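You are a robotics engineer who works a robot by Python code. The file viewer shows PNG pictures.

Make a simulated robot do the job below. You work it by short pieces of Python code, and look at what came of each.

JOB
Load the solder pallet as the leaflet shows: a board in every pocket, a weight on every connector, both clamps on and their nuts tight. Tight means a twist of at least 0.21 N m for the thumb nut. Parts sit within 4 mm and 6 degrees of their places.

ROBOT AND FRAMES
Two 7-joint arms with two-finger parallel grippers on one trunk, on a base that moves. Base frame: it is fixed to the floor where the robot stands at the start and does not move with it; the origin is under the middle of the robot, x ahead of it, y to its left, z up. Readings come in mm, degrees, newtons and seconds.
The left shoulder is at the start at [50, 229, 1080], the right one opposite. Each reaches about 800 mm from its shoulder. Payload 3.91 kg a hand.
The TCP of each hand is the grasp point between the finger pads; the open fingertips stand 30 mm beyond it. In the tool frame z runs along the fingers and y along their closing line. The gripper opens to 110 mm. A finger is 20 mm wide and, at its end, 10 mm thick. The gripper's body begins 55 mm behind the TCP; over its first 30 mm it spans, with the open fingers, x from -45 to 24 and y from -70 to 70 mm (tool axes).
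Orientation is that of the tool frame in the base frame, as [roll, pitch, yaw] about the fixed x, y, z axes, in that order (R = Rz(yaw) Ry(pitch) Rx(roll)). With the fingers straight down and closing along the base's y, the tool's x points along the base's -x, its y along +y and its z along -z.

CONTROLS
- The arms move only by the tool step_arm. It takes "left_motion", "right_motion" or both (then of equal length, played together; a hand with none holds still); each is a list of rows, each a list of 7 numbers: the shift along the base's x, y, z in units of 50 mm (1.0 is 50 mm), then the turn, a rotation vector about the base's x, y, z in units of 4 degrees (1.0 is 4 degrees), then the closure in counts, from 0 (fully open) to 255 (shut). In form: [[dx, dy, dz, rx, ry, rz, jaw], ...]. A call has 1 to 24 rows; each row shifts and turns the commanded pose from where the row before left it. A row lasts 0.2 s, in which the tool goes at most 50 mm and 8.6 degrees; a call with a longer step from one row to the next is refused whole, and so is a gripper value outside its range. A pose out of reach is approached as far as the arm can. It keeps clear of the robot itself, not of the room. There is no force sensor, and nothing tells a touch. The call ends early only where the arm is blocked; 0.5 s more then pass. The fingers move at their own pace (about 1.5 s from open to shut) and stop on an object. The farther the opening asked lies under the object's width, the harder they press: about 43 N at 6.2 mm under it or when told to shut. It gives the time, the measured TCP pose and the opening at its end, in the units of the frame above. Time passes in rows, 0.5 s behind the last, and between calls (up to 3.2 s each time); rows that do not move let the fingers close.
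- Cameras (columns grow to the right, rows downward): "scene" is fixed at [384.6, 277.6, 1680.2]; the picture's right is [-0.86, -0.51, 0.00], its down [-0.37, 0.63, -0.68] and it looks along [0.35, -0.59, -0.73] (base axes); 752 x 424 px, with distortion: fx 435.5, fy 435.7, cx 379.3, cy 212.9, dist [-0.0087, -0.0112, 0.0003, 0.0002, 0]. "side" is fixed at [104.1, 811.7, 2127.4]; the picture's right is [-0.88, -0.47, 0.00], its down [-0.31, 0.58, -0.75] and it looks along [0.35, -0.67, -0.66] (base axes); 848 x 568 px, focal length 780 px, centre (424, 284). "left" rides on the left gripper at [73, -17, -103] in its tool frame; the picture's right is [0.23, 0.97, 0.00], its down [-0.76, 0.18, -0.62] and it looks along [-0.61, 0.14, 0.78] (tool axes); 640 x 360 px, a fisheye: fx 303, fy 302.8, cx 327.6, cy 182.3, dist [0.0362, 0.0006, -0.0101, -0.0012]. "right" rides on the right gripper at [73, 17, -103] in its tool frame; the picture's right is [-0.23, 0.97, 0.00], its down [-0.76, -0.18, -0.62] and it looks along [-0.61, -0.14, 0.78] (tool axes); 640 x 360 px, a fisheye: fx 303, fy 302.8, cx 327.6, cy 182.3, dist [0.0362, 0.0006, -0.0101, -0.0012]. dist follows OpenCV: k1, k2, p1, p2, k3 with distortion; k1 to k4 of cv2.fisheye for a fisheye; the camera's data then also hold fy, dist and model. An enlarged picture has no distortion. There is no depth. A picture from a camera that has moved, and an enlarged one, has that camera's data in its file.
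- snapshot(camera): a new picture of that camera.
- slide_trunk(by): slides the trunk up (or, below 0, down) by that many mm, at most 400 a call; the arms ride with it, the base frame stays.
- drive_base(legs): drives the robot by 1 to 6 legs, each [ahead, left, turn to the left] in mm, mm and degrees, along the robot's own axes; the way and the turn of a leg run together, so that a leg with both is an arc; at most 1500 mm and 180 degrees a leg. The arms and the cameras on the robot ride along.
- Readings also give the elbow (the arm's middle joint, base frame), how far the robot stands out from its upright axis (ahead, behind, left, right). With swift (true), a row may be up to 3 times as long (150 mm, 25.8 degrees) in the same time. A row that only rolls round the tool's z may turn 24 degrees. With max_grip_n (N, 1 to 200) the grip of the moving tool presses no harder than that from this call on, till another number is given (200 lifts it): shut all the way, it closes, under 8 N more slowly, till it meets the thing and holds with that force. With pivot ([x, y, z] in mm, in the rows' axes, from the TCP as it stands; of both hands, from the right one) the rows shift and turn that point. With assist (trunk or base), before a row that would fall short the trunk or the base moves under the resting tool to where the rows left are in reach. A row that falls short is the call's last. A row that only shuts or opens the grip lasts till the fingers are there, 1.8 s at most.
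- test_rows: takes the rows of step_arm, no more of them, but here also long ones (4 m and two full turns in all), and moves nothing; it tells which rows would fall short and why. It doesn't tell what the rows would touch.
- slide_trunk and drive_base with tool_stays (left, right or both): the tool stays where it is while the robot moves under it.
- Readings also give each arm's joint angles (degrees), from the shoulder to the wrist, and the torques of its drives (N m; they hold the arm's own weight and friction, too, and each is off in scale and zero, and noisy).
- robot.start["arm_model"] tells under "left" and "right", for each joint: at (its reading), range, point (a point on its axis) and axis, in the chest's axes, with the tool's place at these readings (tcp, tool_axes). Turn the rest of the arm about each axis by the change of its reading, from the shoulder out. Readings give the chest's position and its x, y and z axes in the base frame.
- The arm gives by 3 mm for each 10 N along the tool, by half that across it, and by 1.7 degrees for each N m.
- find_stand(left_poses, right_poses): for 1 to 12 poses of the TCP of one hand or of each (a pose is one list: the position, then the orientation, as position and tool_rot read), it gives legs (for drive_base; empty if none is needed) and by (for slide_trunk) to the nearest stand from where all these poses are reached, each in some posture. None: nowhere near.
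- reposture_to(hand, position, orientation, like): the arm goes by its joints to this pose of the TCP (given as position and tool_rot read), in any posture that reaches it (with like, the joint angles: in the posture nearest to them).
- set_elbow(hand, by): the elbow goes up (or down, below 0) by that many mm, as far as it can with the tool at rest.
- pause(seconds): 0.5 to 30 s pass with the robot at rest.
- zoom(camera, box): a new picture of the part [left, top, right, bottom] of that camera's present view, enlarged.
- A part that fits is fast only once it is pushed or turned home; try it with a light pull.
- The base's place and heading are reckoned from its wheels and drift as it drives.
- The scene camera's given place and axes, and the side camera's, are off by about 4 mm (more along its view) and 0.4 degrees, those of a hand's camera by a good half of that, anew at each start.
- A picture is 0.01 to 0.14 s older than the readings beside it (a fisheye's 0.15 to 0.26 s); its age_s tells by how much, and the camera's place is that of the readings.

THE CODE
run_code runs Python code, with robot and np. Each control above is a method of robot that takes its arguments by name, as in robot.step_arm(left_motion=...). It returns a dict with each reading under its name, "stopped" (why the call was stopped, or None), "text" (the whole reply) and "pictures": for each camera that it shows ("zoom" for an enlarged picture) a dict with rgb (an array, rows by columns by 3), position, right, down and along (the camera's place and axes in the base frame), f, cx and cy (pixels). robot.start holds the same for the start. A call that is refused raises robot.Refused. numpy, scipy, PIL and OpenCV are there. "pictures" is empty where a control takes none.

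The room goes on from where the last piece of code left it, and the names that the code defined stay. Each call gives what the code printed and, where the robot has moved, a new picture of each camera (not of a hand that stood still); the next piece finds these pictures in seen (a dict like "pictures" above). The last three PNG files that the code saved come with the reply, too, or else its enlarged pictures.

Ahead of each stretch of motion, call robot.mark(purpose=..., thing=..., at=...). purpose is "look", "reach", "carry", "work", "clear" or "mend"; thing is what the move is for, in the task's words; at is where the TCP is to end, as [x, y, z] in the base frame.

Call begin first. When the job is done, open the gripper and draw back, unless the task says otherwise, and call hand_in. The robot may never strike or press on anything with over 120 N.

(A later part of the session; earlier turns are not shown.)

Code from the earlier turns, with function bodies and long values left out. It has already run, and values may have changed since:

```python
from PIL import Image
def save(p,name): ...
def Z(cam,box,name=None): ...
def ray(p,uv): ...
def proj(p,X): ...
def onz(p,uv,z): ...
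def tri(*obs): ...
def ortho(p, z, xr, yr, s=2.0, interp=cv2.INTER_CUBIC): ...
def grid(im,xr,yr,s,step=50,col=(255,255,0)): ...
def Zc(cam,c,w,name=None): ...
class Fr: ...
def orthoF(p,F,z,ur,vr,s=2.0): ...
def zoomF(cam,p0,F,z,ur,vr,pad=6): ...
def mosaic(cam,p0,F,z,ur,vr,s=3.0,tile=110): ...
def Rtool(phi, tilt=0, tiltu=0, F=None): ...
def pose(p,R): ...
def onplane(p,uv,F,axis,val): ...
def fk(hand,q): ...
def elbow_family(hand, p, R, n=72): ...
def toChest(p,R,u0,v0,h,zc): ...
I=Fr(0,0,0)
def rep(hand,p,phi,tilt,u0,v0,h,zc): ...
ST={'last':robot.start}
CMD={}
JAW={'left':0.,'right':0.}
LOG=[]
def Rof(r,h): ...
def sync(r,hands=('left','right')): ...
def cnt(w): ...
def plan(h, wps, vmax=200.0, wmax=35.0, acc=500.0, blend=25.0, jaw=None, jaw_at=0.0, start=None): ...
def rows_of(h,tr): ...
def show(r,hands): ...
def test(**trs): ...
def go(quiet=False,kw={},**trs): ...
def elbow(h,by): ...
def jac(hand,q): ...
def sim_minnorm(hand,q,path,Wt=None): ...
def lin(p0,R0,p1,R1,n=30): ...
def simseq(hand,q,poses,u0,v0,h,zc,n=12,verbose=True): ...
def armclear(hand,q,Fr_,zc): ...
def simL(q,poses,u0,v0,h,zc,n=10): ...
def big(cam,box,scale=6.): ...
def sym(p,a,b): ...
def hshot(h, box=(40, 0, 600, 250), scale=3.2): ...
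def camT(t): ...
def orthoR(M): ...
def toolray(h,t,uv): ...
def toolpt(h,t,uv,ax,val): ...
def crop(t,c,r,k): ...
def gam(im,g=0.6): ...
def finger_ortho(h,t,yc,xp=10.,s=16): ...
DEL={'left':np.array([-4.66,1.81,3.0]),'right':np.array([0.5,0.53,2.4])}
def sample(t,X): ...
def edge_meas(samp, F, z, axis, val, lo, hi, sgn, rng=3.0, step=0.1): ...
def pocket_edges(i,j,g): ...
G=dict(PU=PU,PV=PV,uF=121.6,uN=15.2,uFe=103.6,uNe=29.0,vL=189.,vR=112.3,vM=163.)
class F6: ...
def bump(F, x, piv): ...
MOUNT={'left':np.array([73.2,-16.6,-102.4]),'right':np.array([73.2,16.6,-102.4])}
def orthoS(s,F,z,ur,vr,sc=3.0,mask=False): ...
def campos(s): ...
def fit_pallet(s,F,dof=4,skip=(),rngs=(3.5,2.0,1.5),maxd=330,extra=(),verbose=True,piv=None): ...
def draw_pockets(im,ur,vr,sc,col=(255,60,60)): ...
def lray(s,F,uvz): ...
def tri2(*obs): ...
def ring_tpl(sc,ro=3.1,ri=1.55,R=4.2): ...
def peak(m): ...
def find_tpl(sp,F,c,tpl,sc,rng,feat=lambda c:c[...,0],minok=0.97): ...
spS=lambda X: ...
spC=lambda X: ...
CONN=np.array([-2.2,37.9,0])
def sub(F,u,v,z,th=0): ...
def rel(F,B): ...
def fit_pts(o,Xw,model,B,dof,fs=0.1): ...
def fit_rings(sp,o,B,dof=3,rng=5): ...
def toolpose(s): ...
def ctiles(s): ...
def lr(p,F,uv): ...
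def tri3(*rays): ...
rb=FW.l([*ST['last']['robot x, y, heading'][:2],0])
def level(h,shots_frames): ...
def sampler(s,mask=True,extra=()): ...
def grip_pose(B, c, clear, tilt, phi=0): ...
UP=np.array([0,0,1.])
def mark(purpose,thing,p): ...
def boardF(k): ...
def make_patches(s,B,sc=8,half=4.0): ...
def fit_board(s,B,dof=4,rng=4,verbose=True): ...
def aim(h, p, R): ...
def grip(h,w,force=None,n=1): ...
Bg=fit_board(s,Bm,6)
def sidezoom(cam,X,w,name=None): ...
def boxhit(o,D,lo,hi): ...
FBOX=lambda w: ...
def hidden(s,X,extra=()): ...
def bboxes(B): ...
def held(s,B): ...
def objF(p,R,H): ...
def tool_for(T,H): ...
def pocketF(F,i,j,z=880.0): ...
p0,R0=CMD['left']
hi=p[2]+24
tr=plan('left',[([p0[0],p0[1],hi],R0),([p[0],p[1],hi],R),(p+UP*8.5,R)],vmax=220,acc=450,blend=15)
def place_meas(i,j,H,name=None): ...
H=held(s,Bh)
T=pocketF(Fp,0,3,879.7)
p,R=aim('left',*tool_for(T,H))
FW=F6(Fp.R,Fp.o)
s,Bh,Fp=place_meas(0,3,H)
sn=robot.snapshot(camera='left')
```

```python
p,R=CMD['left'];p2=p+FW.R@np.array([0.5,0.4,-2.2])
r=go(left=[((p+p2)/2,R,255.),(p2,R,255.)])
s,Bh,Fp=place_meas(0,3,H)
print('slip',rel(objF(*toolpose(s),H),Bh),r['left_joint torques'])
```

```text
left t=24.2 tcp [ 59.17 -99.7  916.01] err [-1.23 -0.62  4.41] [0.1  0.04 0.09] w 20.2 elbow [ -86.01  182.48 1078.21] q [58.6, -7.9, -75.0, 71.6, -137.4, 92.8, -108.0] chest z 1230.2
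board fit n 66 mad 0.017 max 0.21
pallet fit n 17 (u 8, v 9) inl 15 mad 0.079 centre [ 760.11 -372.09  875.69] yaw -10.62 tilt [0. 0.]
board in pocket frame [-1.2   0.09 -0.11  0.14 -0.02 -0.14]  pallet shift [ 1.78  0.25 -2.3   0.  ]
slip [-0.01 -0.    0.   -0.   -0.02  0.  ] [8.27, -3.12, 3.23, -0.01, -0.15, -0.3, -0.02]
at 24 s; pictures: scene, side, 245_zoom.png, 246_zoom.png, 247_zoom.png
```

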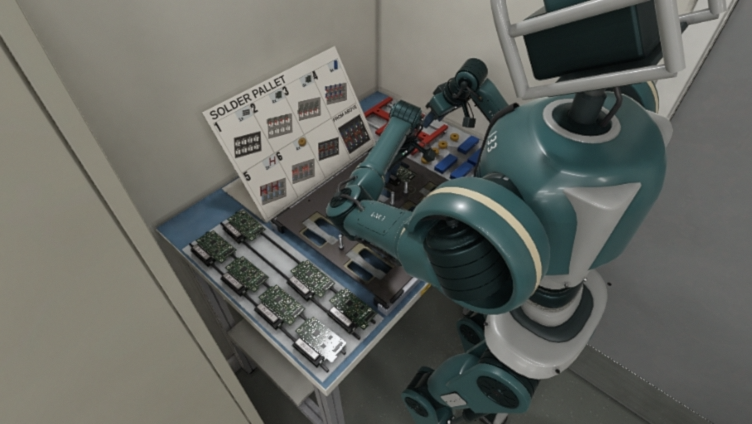

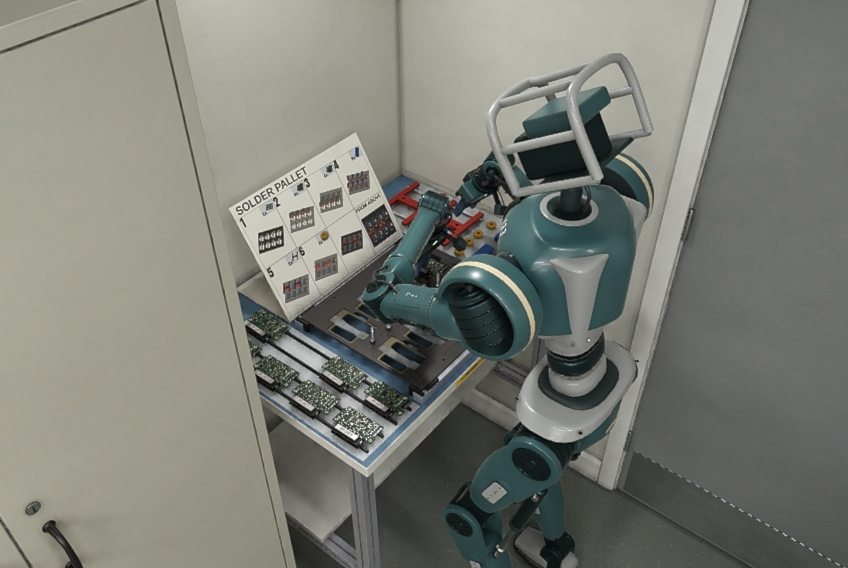

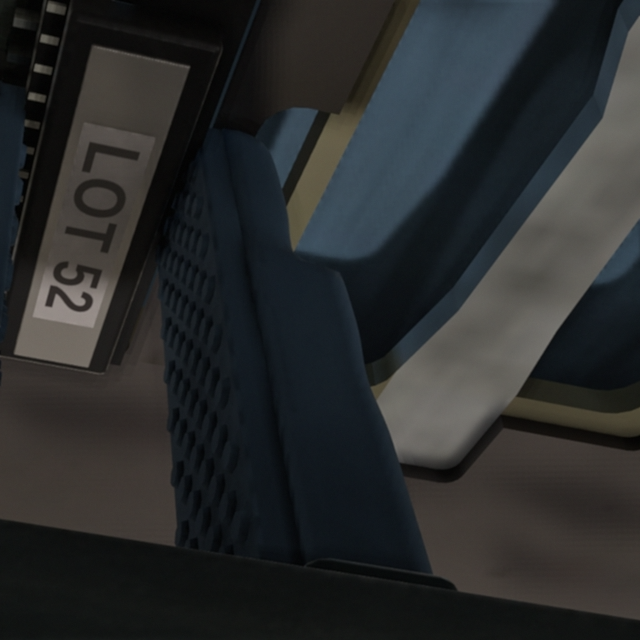

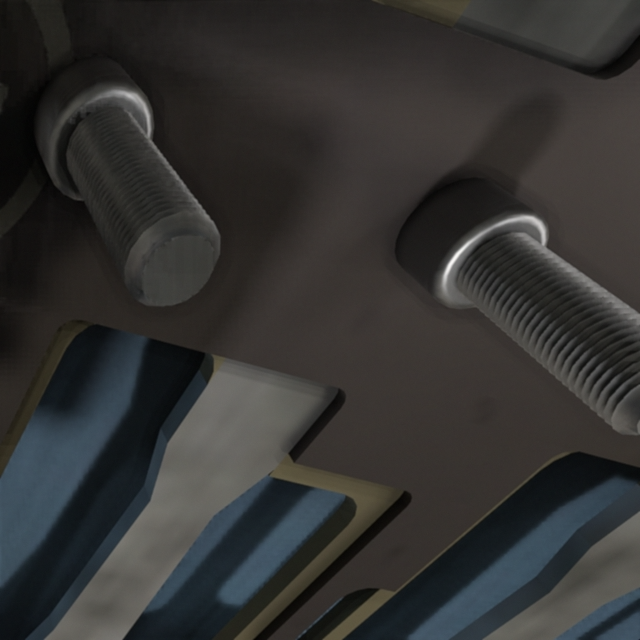

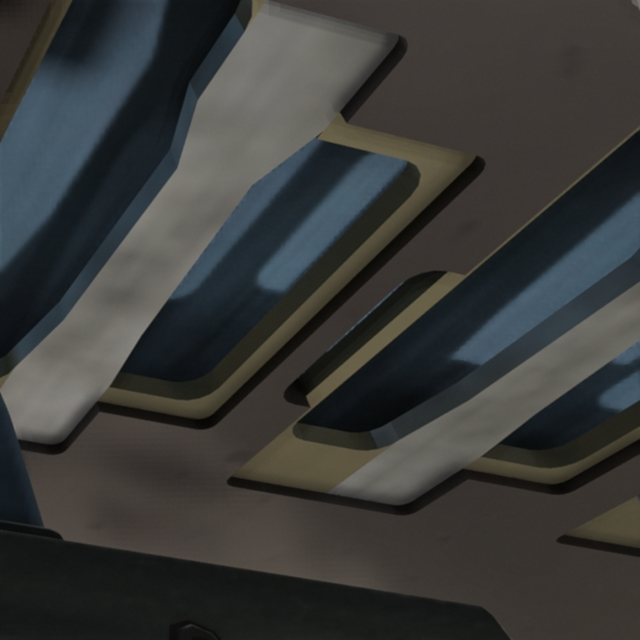

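```python
old=np.array(Image.open('a.png'));zz=Z('left',[270,10,390,130]);print(zz['position'],zz['age_s'])
save(gam(np.hstack([old,zz['rgb']]),0.6),'b.png')
s,Bh,Fp=place_meas(0,3,H,'c.png')
for l in LOG[-3:]:
    t,Rq,_,_=fk('left',l['left_joint angles']);print(t,l['left_position'],l['chest position'],l['robot x, y, heading'])
```

```text
[ 703.3 -479.1  996.8] 0.188
board fit n 66 mad 0.017 max 0.21
pallet fit n 17 (u 8, v 9) inl 15 mad 0.077 centre [ 760.11 -372.09  875.69] yaw -10.62 tilt [0. 0.]
board in pocket frame [-1.19  0.09 -0.11  0.14 -0.02 -0.14]  pallet shift [ 1.78  0.25 -2.3  -0.  ]
[ 456.17 -116.37 -308.93] [800.5, -481.3, 921.2] [370.6, -287.6, 1230.1] [372.6, -286.9, -9.9]
[ 453.83 -115.07 -317.79] [798.1, -481.0, 913.1] [370.6, -287.6, 1230.1] [372.6, -286.9, -9.9]
[ 454.51 -114.89 -317.85] [798.1, -480.9, 913.0] [370.3, -287.4, 1230.2] [372.6, -286.9, -9.9]
at 24 s; pictures: b.png, c.png
```

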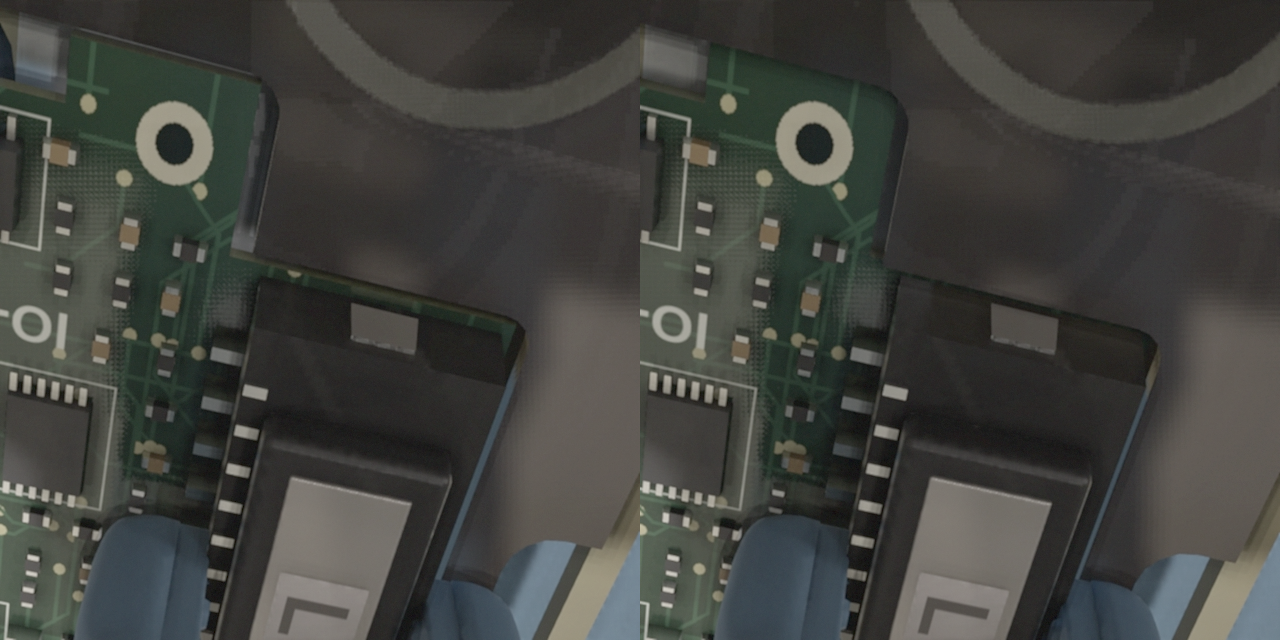

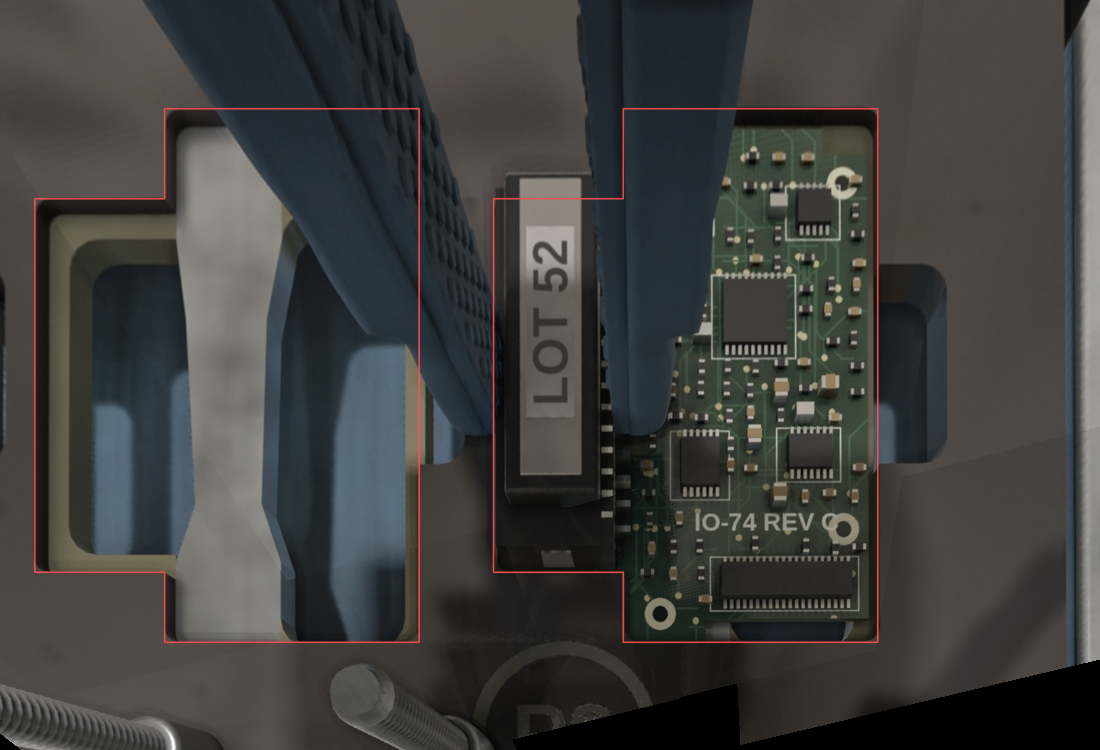

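```python
F6d=fit_pallet(s,Fp,6,extra=bboxes(Bh),maxd=300,rngs=(1.5,1.5));print(rel(pocketF(F6d,0,3),Bh))
mark('clear','board 1',CMD['left'][0])
p,R=CMD['left'];p=p+UP*2.0
r=go(left=[(p,R,255.),(p,R,cnt(36)),(p,R,cnt(36))])
s=hshot('left',box=(100,0,640,250),scale=4)
Bh=fit_board(s,objF(*toolpose(s),H),6)
F4=fit_pallet(s,Fp,4,extra=bboxes(Bh),maxd=300);F6d=fit_pallet(s,F4,6,extra=bboxes(Bh),maxd=300,rngs=(1.5,1.5));print(rel(pocketF(F4,0,3),Bh),rel(pocketF(F6d,0,3),Bh))
print(r['left_joint torques'],s['tiles'][0]['age_s'])
```

```text
pallet fit n 27 (u 11, v 16) inl 25 mad 0.025 centre [ 759.94 -372.3   876.28] yaw -10.59 tilt [-0.27 -0.02]
[-1.13  0.29 -0.43  0.11  0.25 -0.11]
left t=25.1 tcp [ 59.83 -97.23 915.11] err [-0.57  1.85  1.51] [0.1  0.04 0.09] w 35.9 elbow [ -84.46  181.25 1080.71] q [58.6, -7.7, -75.0, 71.7, -137.4, 92.7, -108.0] chest z 1230.1
board fit n 56 mad 0.015 max 0.14
pallet fit n 45 (u 20, v 25) inl 40 mad 0.104 centre [ 758.49 -373.15  878.01] yaw -10.57 tilt [0. 0.]
pallet fit n 51 (u 22, v 29) inl 47 mad 0.057 centre [ 758.56 -373.37  878.36] yaw -10.45 tilt [-0.24 -0.07]
[-0.41 -1.6  -0.31  0.1  -0.04 -0.06] [-0.79 -1.53 -0.56 -0.01  0.19  0.01]
[9.0, -4.38, 4.09, 1.52, -0.1, -0.33, 0.05] 0.185
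at 25 s; pictures: scene, left, side, 266_zoom.png, 267_zoom.png, 268_zoom.png
```

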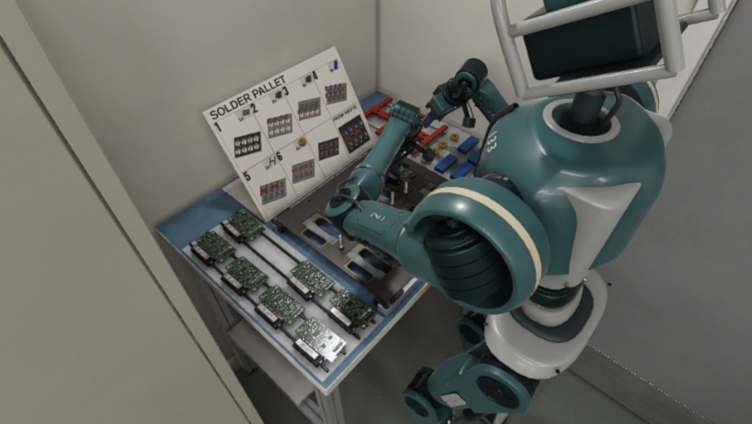

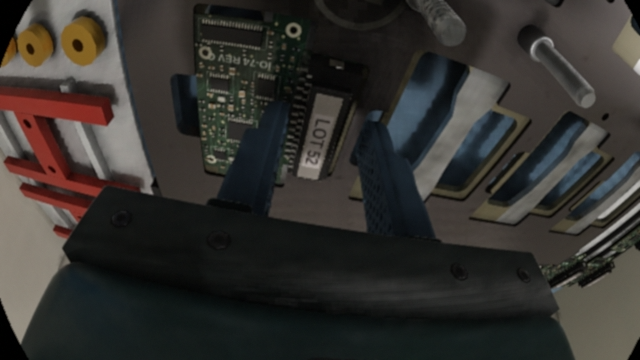

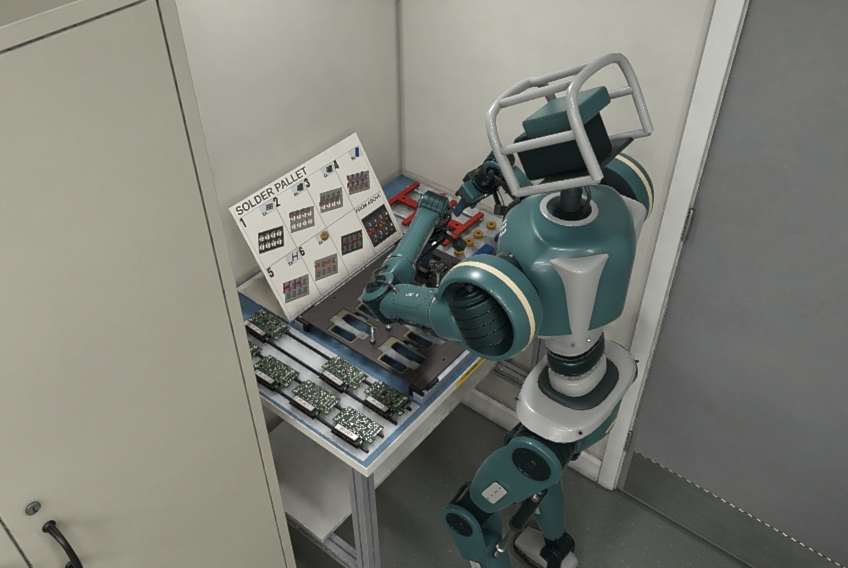

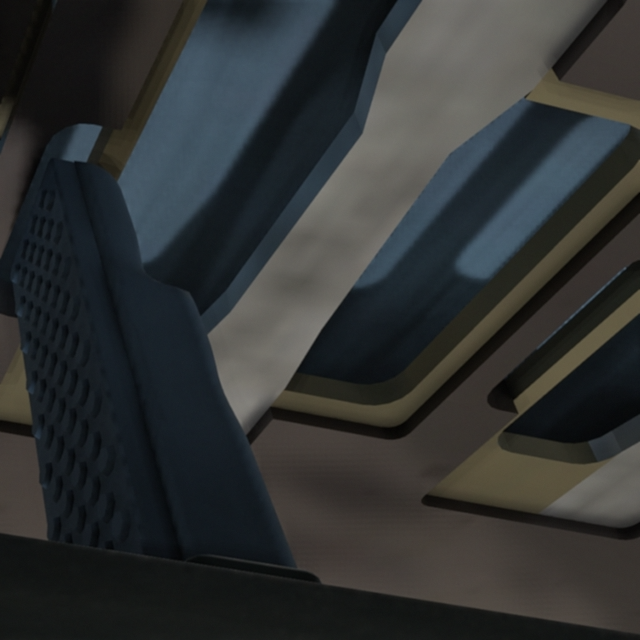

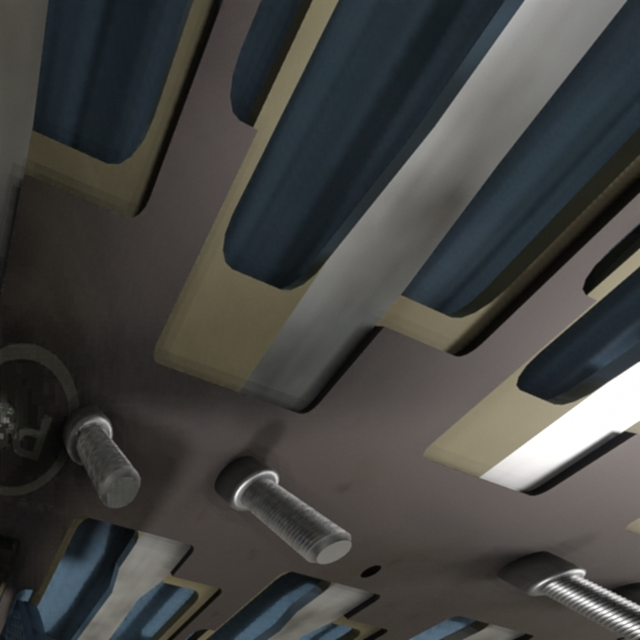

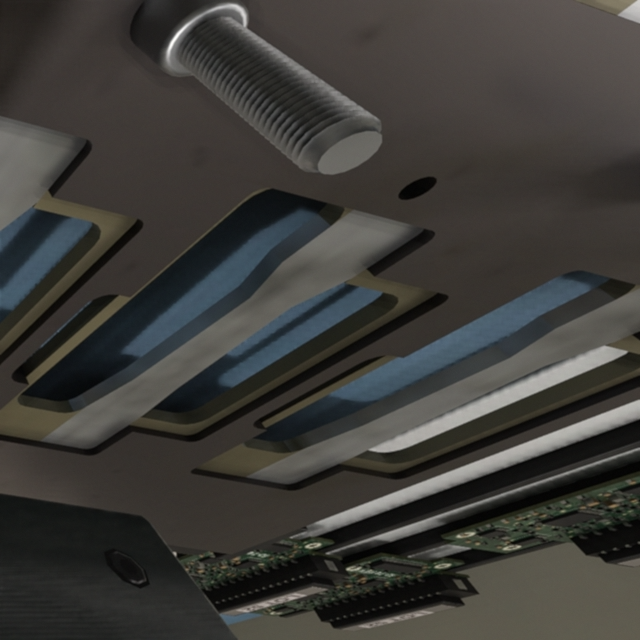

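```python
zz=Z('left',[235,60,345,170]);save(gam(zz['rgb'],0.55),'a.png')
p,R=toolpose(s)
for y in (-1,1):
    print([Bh.l(p+R@[x,y*(s['w']/2+t),30]) for x in (10,-10) for t in (0,10)])
sidezoom('scene',(60,-99,890),60,'b.png');sidezoom('side',(60,-99,890),70,'c.png');
```

```text
[array([-11.54,  23.2 ,   2.49]), array([-11.53,  13.2 ,   2.49]), array([ 8.01, 23.22,  6.68]), array([ 8.02, 13.22,  6.67])]
[array([-11.58,  59.1 ,   2.5 ]), array([-11.59,  69.1 ,   2.5 ]), array([ 7.98, 59.12,  6.69]), array([ 7.96, 69.12,  6.69])]
at 25 s; pictures: a.png, b.png, c.png
```

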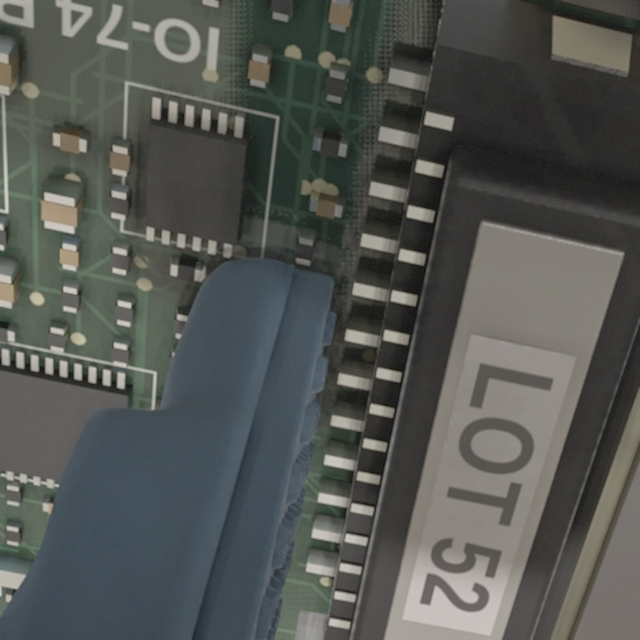

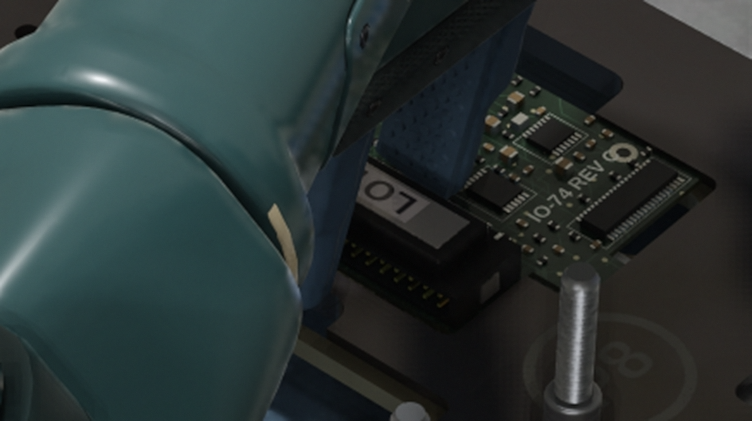

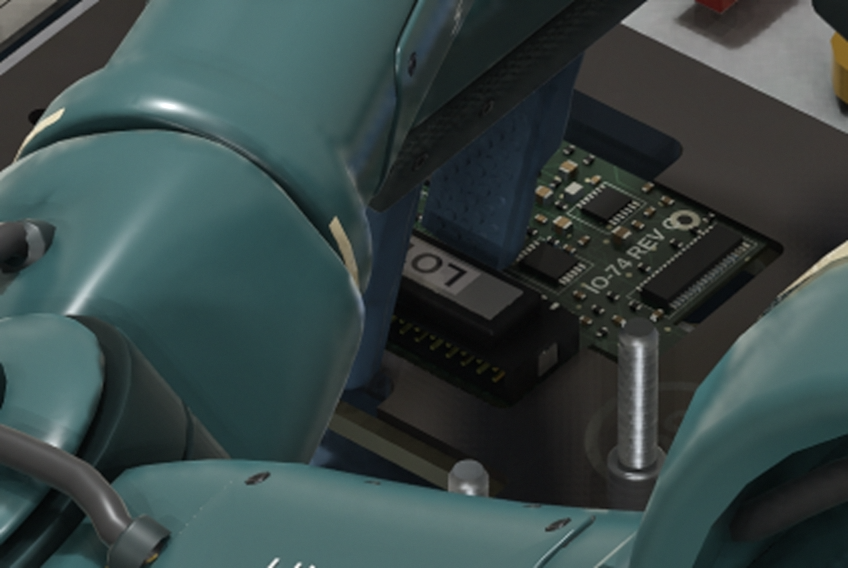

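```python
FPK={0:F4}
FW=F6(F4.R,F4.o)
GC=CONN+[3,0,0];OPEN_B=29
def hold(tr,n=2): return tr+[tr[-1]]*n
def reach_board(k,tilt,name,via=None):
    B=boardF(k);p,R=grip_pose(B,GC,3.0,tilt);p0,R0=CMD['left']
    mark('reach',name,p)
    hi=FW.w([0,0,948])[2]
    w=[([p0[0],p0[1],hi],R0)]+[(FW.w([*x,948]),R) for x in (via or [])]+[([p[0],p[1],hi],R),(p+UP*22,R)]
    tr=hold(plan('left',w,vmax=230,acc=450,blend=30,jaw=cnt(OPEN_B),jaw_at=0.2));t=test(left=tr)
    if 'every row' not in t: raise RuntimeError(t)
    r=go(left=tr)
    s=hshot('left',box=(120,0,440,220),scale=4)
    Bm=fit_board(s,B,4,rng=5);print('found',rel(B,Bm),'cab',armclear('left',r['left_joint angles'],Fr(rb[0],rb[1],0.3),1230))
    return s,Bm
s,Bm=reach_board((0,0),14,'board 2',via=[(75,230)])
r=robot.pause(seconds=0.5);ST['last']=r
s2=hshot('left',box=(120,0,440,220),scale=4);print('after pause',rel(Bm,fit_board(s2,Bm,4)),r['time_s'])
```

```text
left t=28.7 tcp [227.53 285.32 920.49] err [ 0.62 -0.63 -0.04] [0.1 0.1 0.2] w 28.8 elbow [ -97.47  392.13 1118.49] q [62.9, 31.3, -62.2, 60.8, -121.4, 76.6, -157.7] chest z 1230.6
board fit n 68 mad 0.013 max 0.05
found [-1.27  2.19  2.01  0.09  0.    0.  ] cab 57.45192091219428
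board fit n 68 mad 0.014 max 0.05
after pause [ 0.08 -0.06  0.12  0.01  0.    0.  ] 29.2
at 29 s; pictures: scene, left, side, 287_zoom.png, 288_zoom.png, 289_zoom.png
```

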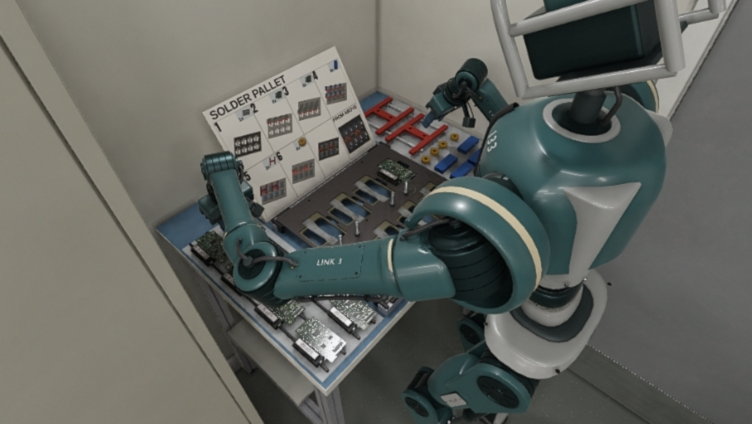

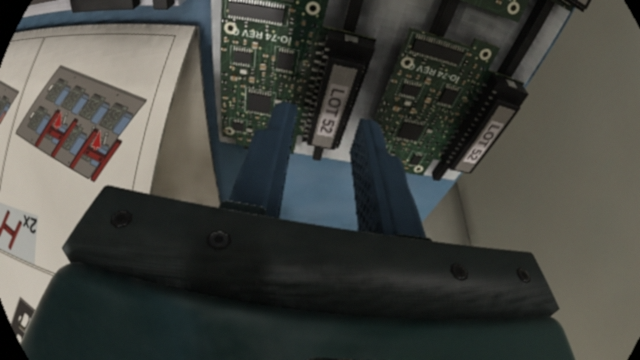

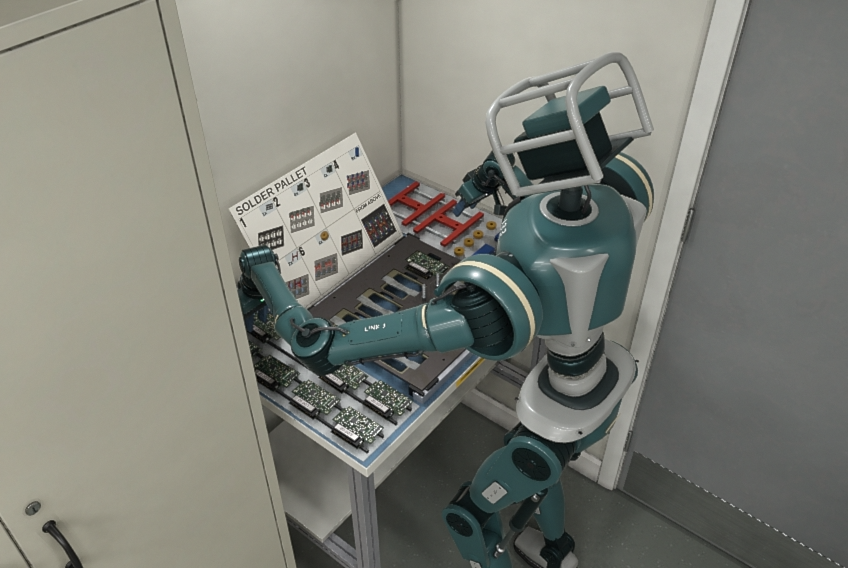

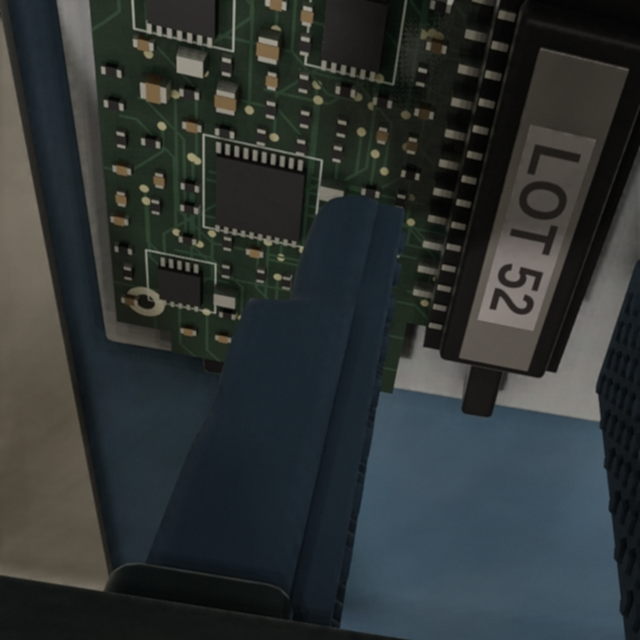

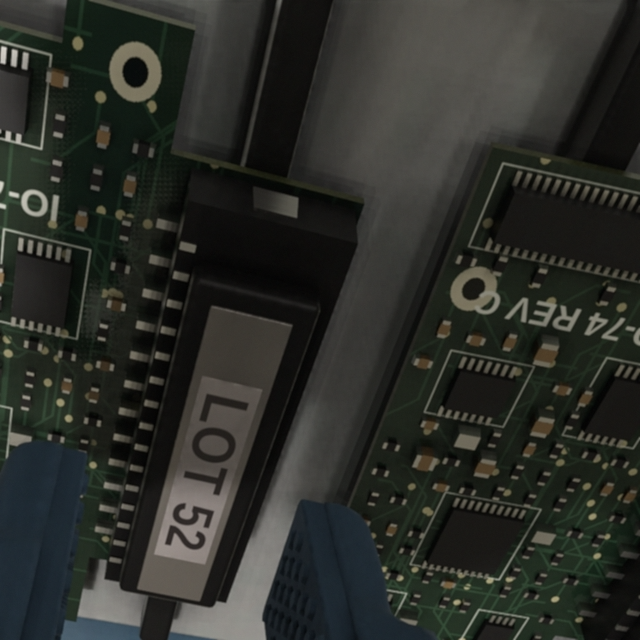

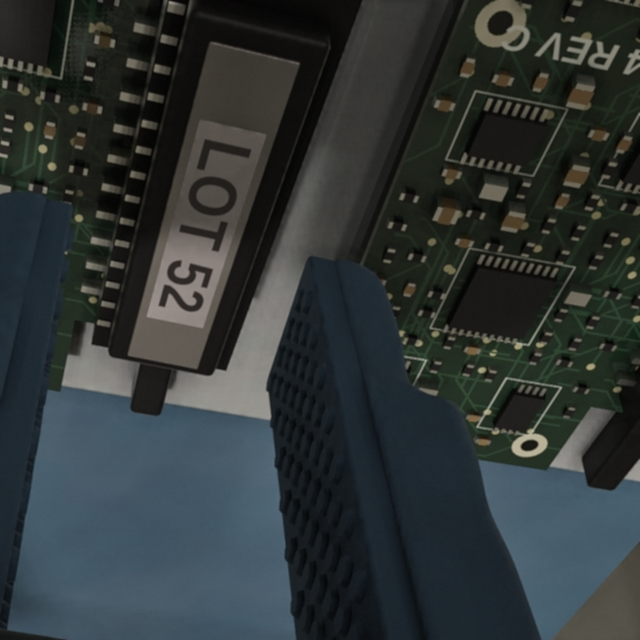

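```python
def grasp_board(Bm,tilt):
    p,R=grip_pose(Bm,GC,3.0,tilt);p,R=aim('left',p,R)
    tr=plan('left',[(p+UP*13,R),(p,R)],vmax=55,acc=160,blend=4)
    r=go(left=tr+[(p,R,JAW['left']),(p,R,255.)],kw={'max_grip_n':25})
    s=hshot('left',box=(120,0,440,220),scale=4);Bg=fit_board(s,Bm,6);print('moved at grip',rel(Bm,Bg))
    assert 18<r['left_gripper_width']<23
    return held(s,Bg)
def fit_pallet6(s,F,extra,piv,maxd=300):
    F=fit_pallet(s,F,4,extra=extra,maxd=maxd,piv=piv,rngs=(3.5,2.0),verbose=False)
    F6_=fit_pallet(s,F,6,extra=extra,maxd=maxd,piv=piv,rngs=(1.5,1.5))
    return F,F6_
PLACED=[]
def place_meas(i,j,H,name=None):
    s=hshot('left',box=(20,0,640,250),scale=4)
    Bh=fit_board(s,objF(*toolpose(s),H),6)
    ex=bboxes(Bh)+[b for k in PLACED for b in bboxes(pocketF(FW,*k,879.6))[1:]]
    F4,F6_=fit_pallet6(s,FW,ex,np.r_[FW.l(pocketF(FW,i,j).o)[:2],881])
    print('board in pocket frame 4:',rel(pocketF(F4,i,j),Bh),' 6:',rel(pocketF(F6_,i,j),Bh),'slip',rel(objF(*toolpose(s),H),Bh))
    if name:
        c=FW.l(pocketF(FW,i,j).o);ur=(c[0]-75,c[0]+75);vr=(c[1]-130,c[1]+150)
        save(gam(draw_pockets(orthoS(s,F6_,881,ur,vr,4),ur,vr,4),0.8),name)
    return s,Bh,F4,F6_
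def carry_board(i,j,H,name,via=None,zc=905):
    T=pocketF(FW,i,j);p,R=tool_for(T,H);p0,R0=CMD['left'];mark('carry',name,p)
    hi=p[2]+zc-880
    w=[([p0[0],p0[1],hi],R0)]+[([*FW.w([*x,0])[:2],hi],R) for x in (via or [])]+[([p[0],p[1],hi],R),(p+UP*8,R)]
    tr=hold(plan('left',w,vmax=220,acc=450,blend=15));t=test(left=tr)
    if 'every row' not in t: raise RuntimeError(t)
    go(left=tr)
    return place_meas(i,j,H,'a.png')
H=grasp_board(Bm,14)
s,Bh,F4,F6_=carry_board(0,2,H,'board 2',via=[(95,280),(62,235)])
```

```text
left t=31.1 tcp [225.34 288.37 901.09] err [-0.33  0.19  0.55] [0.07 0.17 0.23] w 19.9 elbow [-100.19  387.65 1108.79] q [61.4, 30.9, -62.8, 59.2, -121.7, 74.0, -158.3] chest z 1230.6
board fit n 66 mad 0.019 max 0.19
moved at grip [ 0.31 -0.26 -0.22 -0.18  0.15  0.04]
left t=34.4 tcp [ 61.49  -8.41 924.39] err [-0.16 -0.68  1.65] [-0.21 -0.14 -0.32] w 19.9 elbow [ -86.04  273.61 1068.19] q [56.6, 8.7, -72.6, 90.3, -136.9, 95.5, -108.7] chest z 1230.3
board fit n 65 mad 0.021 max 0.17
pallet fit n 64 (u 32, v 32) inl 56 mad 0.055 centre [ 758.   -372.26  878.62] yaw -10.49 tilt [-0.21 -0.08]
board in pocket frame 4: [ 0.43 -1.05  7.69 -0.43 -0.13 -0.18]  6: [ 0.33 -1.03  7.71 -0.43  0.08 -0.1 ] slip [-0.01 -0.02  0.04 -0.06 -0.09 -0.04]
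at 34 s; pictures: scene, left, side, a.png
```

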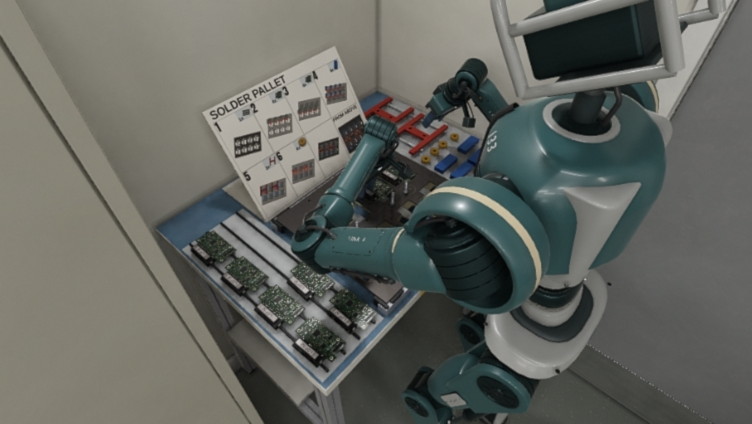

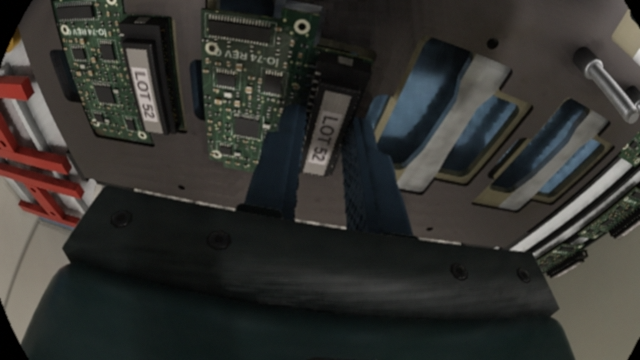

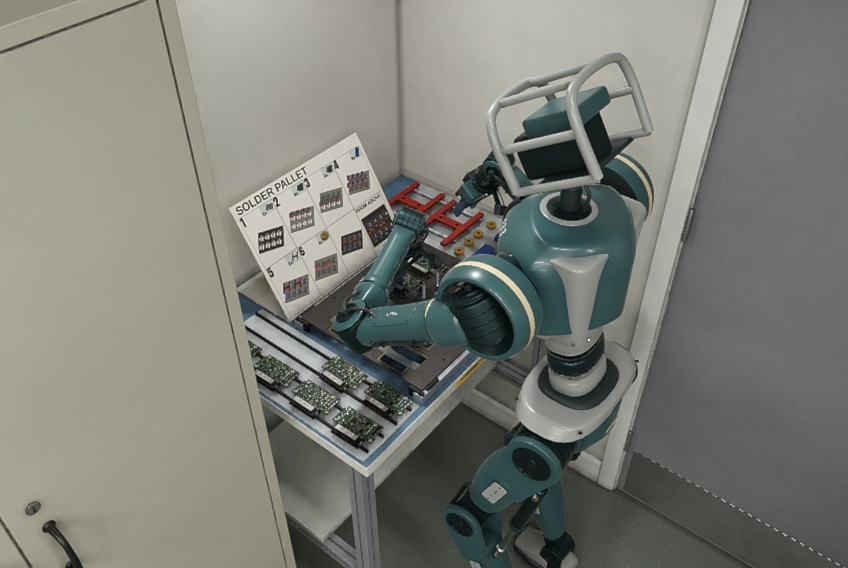

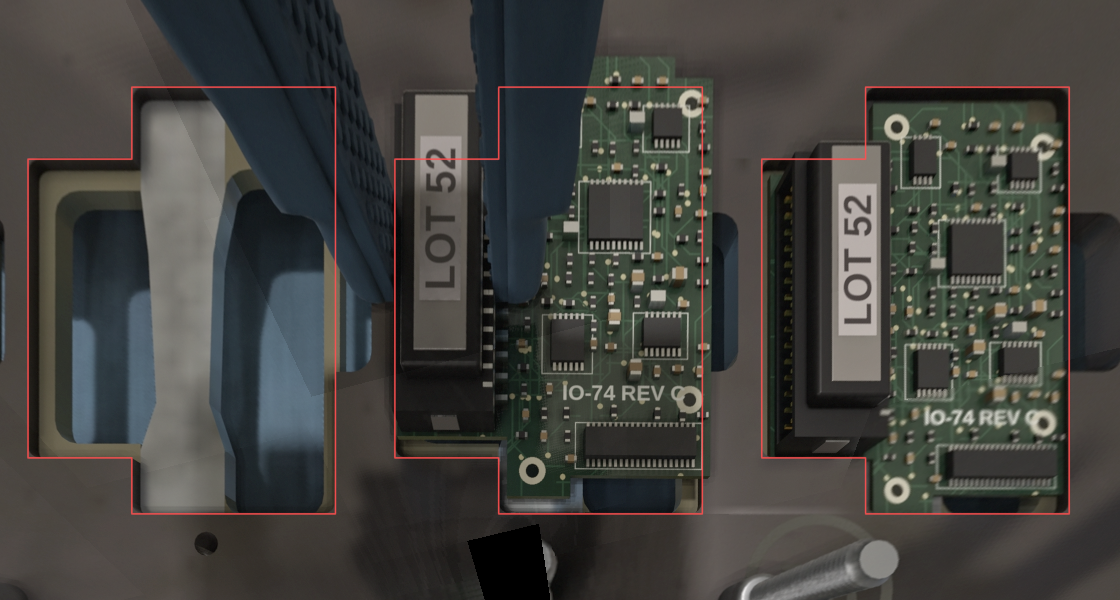

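```python
def seat_board(i,j,s,Bh,F4,F6_,name):
    global FW
    H=held(s,Bh);T=pocketF(F4,i,j,879.55);T=F6(T.R,(T.o+pocketF(F6_,i,j,879.55).o)/2)
    p,R=aim('left',*tool_for(T,H));FW=F6(F4.R,F4.o)
    go(left=hold(plan('left',[(p+UP*5,R),(p,R)],vmax=25,acc=80,blend=2)))
    s,Bh,F4,F6_=place_meas(i,j,H)
    e=rel(pocketF(F6_,i,j),Bh)
    if not(abs(e[0])<1.5 and abs(e[1])<1.5 and e[2]<0.7): raise RuntimeError('not seated')
    mark('clear',name,p+UP*30)
    go(left=[(p,R,cnt(28))]);PLACED.append((i,j));FW=F6(F4.R,F4.o)
PLACED.append((0,3))
seat_board(0,2,s,Bh,F4,F6_,'board 2')
s=hshot('left',box=(20,0,640,250),scale=4)
def check_boards(s,F,keys):
    for k in keys:
        try:
            B=fit_board(s,pocketF(F,*k,879.5),4,rng=2.5,verbose=False);print(k,rel(pocketF(F,*k),B)[:4])
        except Exception as ex: print(k,'not seen')
F4=fit_pallet(s,FW,4,maxd=300,rngs=(2,1.5));check_boards(s,F4,PLACED)
```

```text
left t=35.7 tcp [ 63.8   -6.38 915.85] err [2.2  1.38 1.59] [-0.31 -0.04 -0.17] w 19.9 elbow [ -85.32  275.8  1064.25] q [55.9, 9.0, -73.2, 90.0, -137.4, 94.6, -108.4] chest z 1230.3
board fit n 65 mad 0.021 max 0.17
pallet fit n 58 (u 27, v 31) inl 53 mad 0.059 centre [ 757.49 -373.73  878.56] yaw -10.44 tilt [-0.11 -0.04]
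board in pocket frame 4: [ 0.23  1.39 -0.42  0.03 -0.08 -0.14]  6: [ 0.16  1.41 -0.38  0.04  0.04 -0.1 ] slip [ 0.01 -0.01 -0.01  0.01  0.    0.  ]
left t=36.4 tcp [ 63.82  -7.6  914.65] err [2.22 0.16 0.39] [-0.31 -0.04 -0.17] w 28.1 elbow [ -85.32  275.8  1064.25] q [55.9, 9.0, -73.2, 89.9, -137.5, 94.5, -108.4] chest z 1230.3
pallet fit n 66 (u 31, v 35) inl 55 mad 0.091 centre [ 757.23 -373.57  879.22] yaw -10.41 tilt [0. 0.]
(0, 3) [-0.92 -1.9  -0.43  0.06]
(0, 2) [ 0.46  0.85 -0.52  0.02]
at 36 s; pictures: scene, left, side, 334_zoom.png, 335_zoom.png, 336_zoom.png
```

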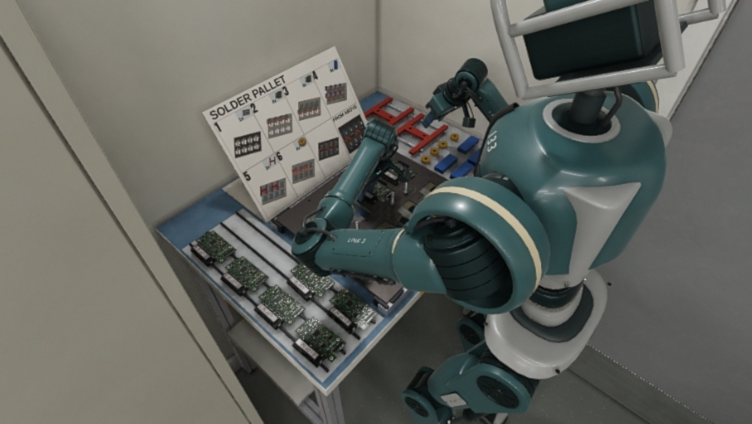

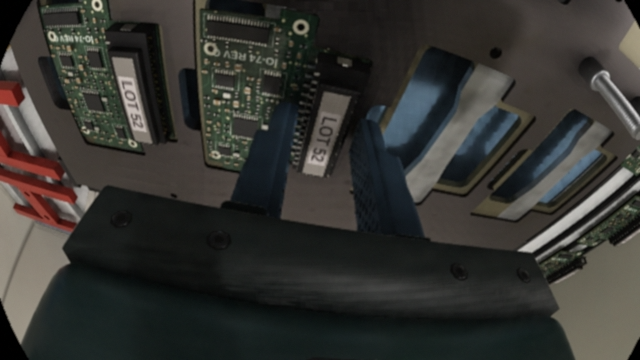

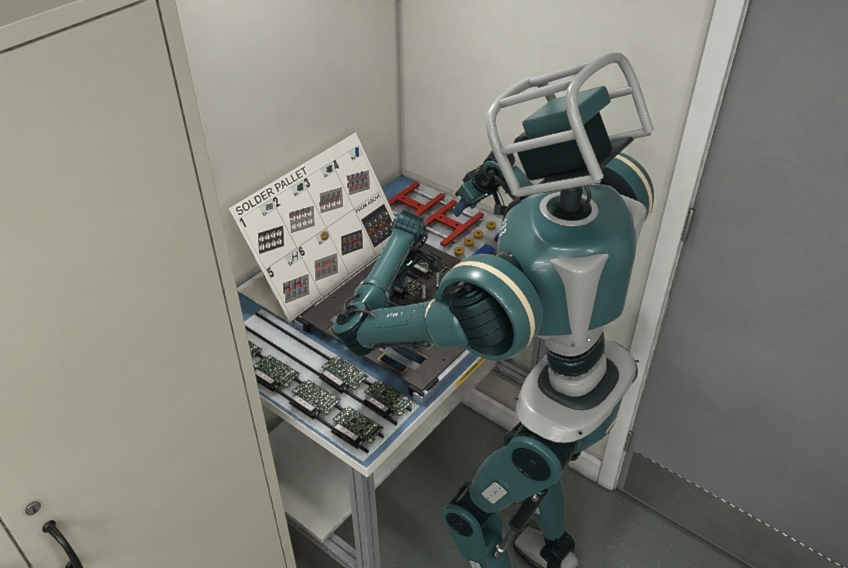

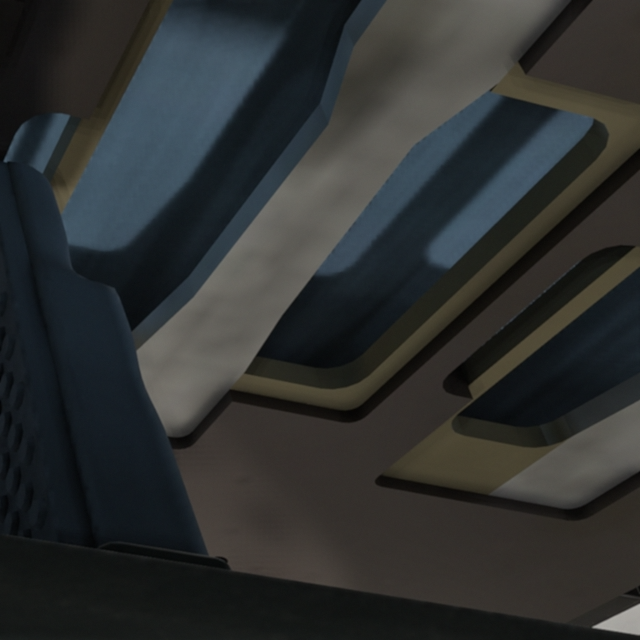

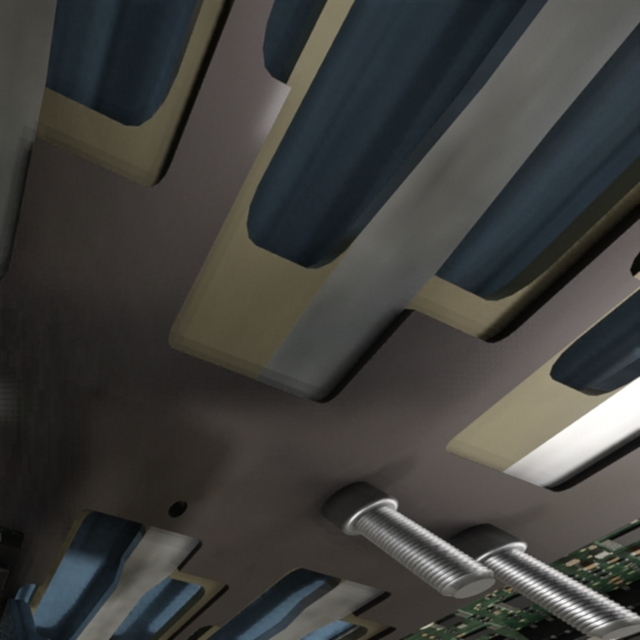

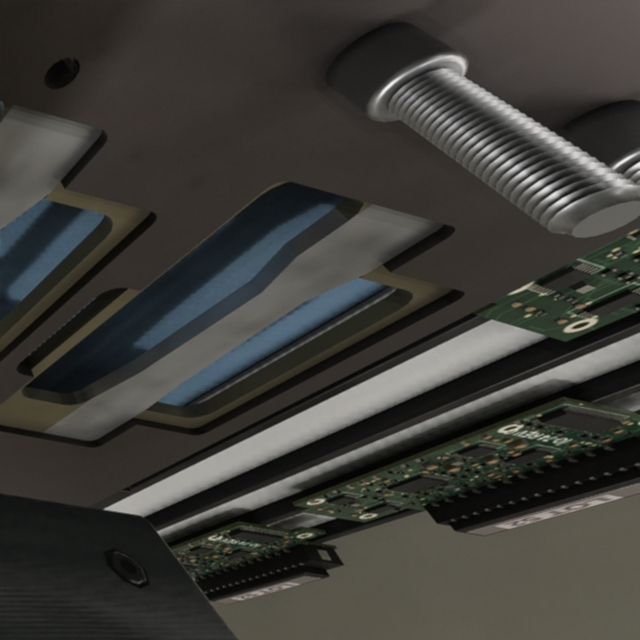

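```python
q=simL(ST['last']['left_joint angles'],[('up',(62,-7,948),Rtool(0,14,F=I)),('over',(108,375,948),Rtool(0,12,F=I)),('pick',(108,375,899),Rtool(0,12,F=I))],rb[0],rb[1],0.3,1230)
for p_,t_ in (((108,375,948),12),((108,375,899),12),((226,375,948),14)):
    pc,Rc=toChest(np.array(p_,float),Rtool(0,t_,F=I),rb[0],rb[1],0.3,1230)
    print(p_,[(sw,int(E[2]+1230),round(armclear('left',q_,Fr(rb[0],rb[1],0.3),1230))) for sw,q_,E in elbow_family('left',pc,Rc)])
```

```text
up (62, -7, 948) q [  59.    8.  -71.   92. -135.   99. -108.] elbow [ -80.  272. 1075.] cab 156 err 0.0
over (108, 375, 948) q [  53.   59.  -56.   94. -114.   81. -151.] elbow [-204.  502. 1133.] cab 13 err 0.0
pick (108, 375, 899) q [  48.   57.  -58.   90. -117.   75. -152.] elbow [-205.  495. 1116.] cab 14 err 0.0
(108, 375, 948) [(30, 1004, 54), (45, 1036, 38), (60, 1078, 24), (75, 1127, 14), (90, 1180, 9), (105, 1233, 6), (120, 1282, 9)]
(108, 375, 899) [(45, 1020, 43), (60, 1059, 29), (75, 1105, 18), (90, 1155, 11), (105, 1204, 7), (120, 1250, 8)]
(226, 375, 948) [(45, 1089, 41), (60, 1115, 26), (75, 1146, 16), (90, 1180, 11), (105, 1213, 11), (120, 1244, 18), (135, 1271, 32)]
at 36 s; pictures: none, as the robot has not moved
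```

```python
def reach_board(k,tilt,name,via=None,zhi=938):
    B=boardF(k);p,R=grip_pose(B,GC,3.0,tilt);p0,R0=CMD['left']
    mark('reach',name,p)
    hi=FW.w([0,0,zhi])[2]
    w=[([p0[0],p0[1],hi],R0)]+[(FW.w([*x,zhi]),R) for x in (via or [])]+[([p[0],p[1],hi],R),(p+UP*22,R)]
    tr=hold(plan('left',w,vmax=230,acc=450,blend=16,jaw=cnt(OPEN_B) if abs(JAW['left']-cnt(OPEN_B))>5 else None,jaw_at=0.2));t=test(left=tr)
    if 'every row' not in t: raise RuntimeError(t)
    r=go(left=tr)
    s=hshot('left',box=(120,0,440,220),scale=4)
    Bm=fit_board(s,B,4,rng=5);print('found',rel(B,Bm),'cab',armclear('left',r['left_joint angles'],Fr(rb[0],rb[1],0.3),1230))
    return s,Bm
FW=F6(FW.R,FW.o+np.array([0.3,1.2,0.4]))
mark('reach','board 3',boardF((1,1)).w(GC+[0,0,35]))
elbow('left',-55)
s,Bm=reach_board((1,1),12,'board 3')
Zc('scene',(235,300),200,'a.png');
```

```text
left t=37.5 tcp [ 63.84  -7.76 914.31] err [ 2.1  -0.27  0.49] [-0.31  0.06 -0.17] w 28.1 elbow [-128.71  242.31 1013.21] q [42.6, 2.7, -56.6, 89.8, -154.2, 103.0, -121.0] chest z 1230.5
[487.0, 295.0, 295.0, 405.0]
left t=40.4 tcp [106.02 374.59 922.11] err [-0.76  0.06  1.69] [-0.    0.1  -0.36] w 28.1 elbow [-206.31  500.33 1122.41] q [47.7, 57.9, -54.7, 92.7, -117.1, 78.3, -150.2] chest z 1230.6
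board fit n 69 mad 0.010 max 0.05
found [ 1.42  1.1   0.71 -0.03  0.    0.  ] cab 16.981900763664825
at 40 s; pictures: scene, left, side, a.png
```

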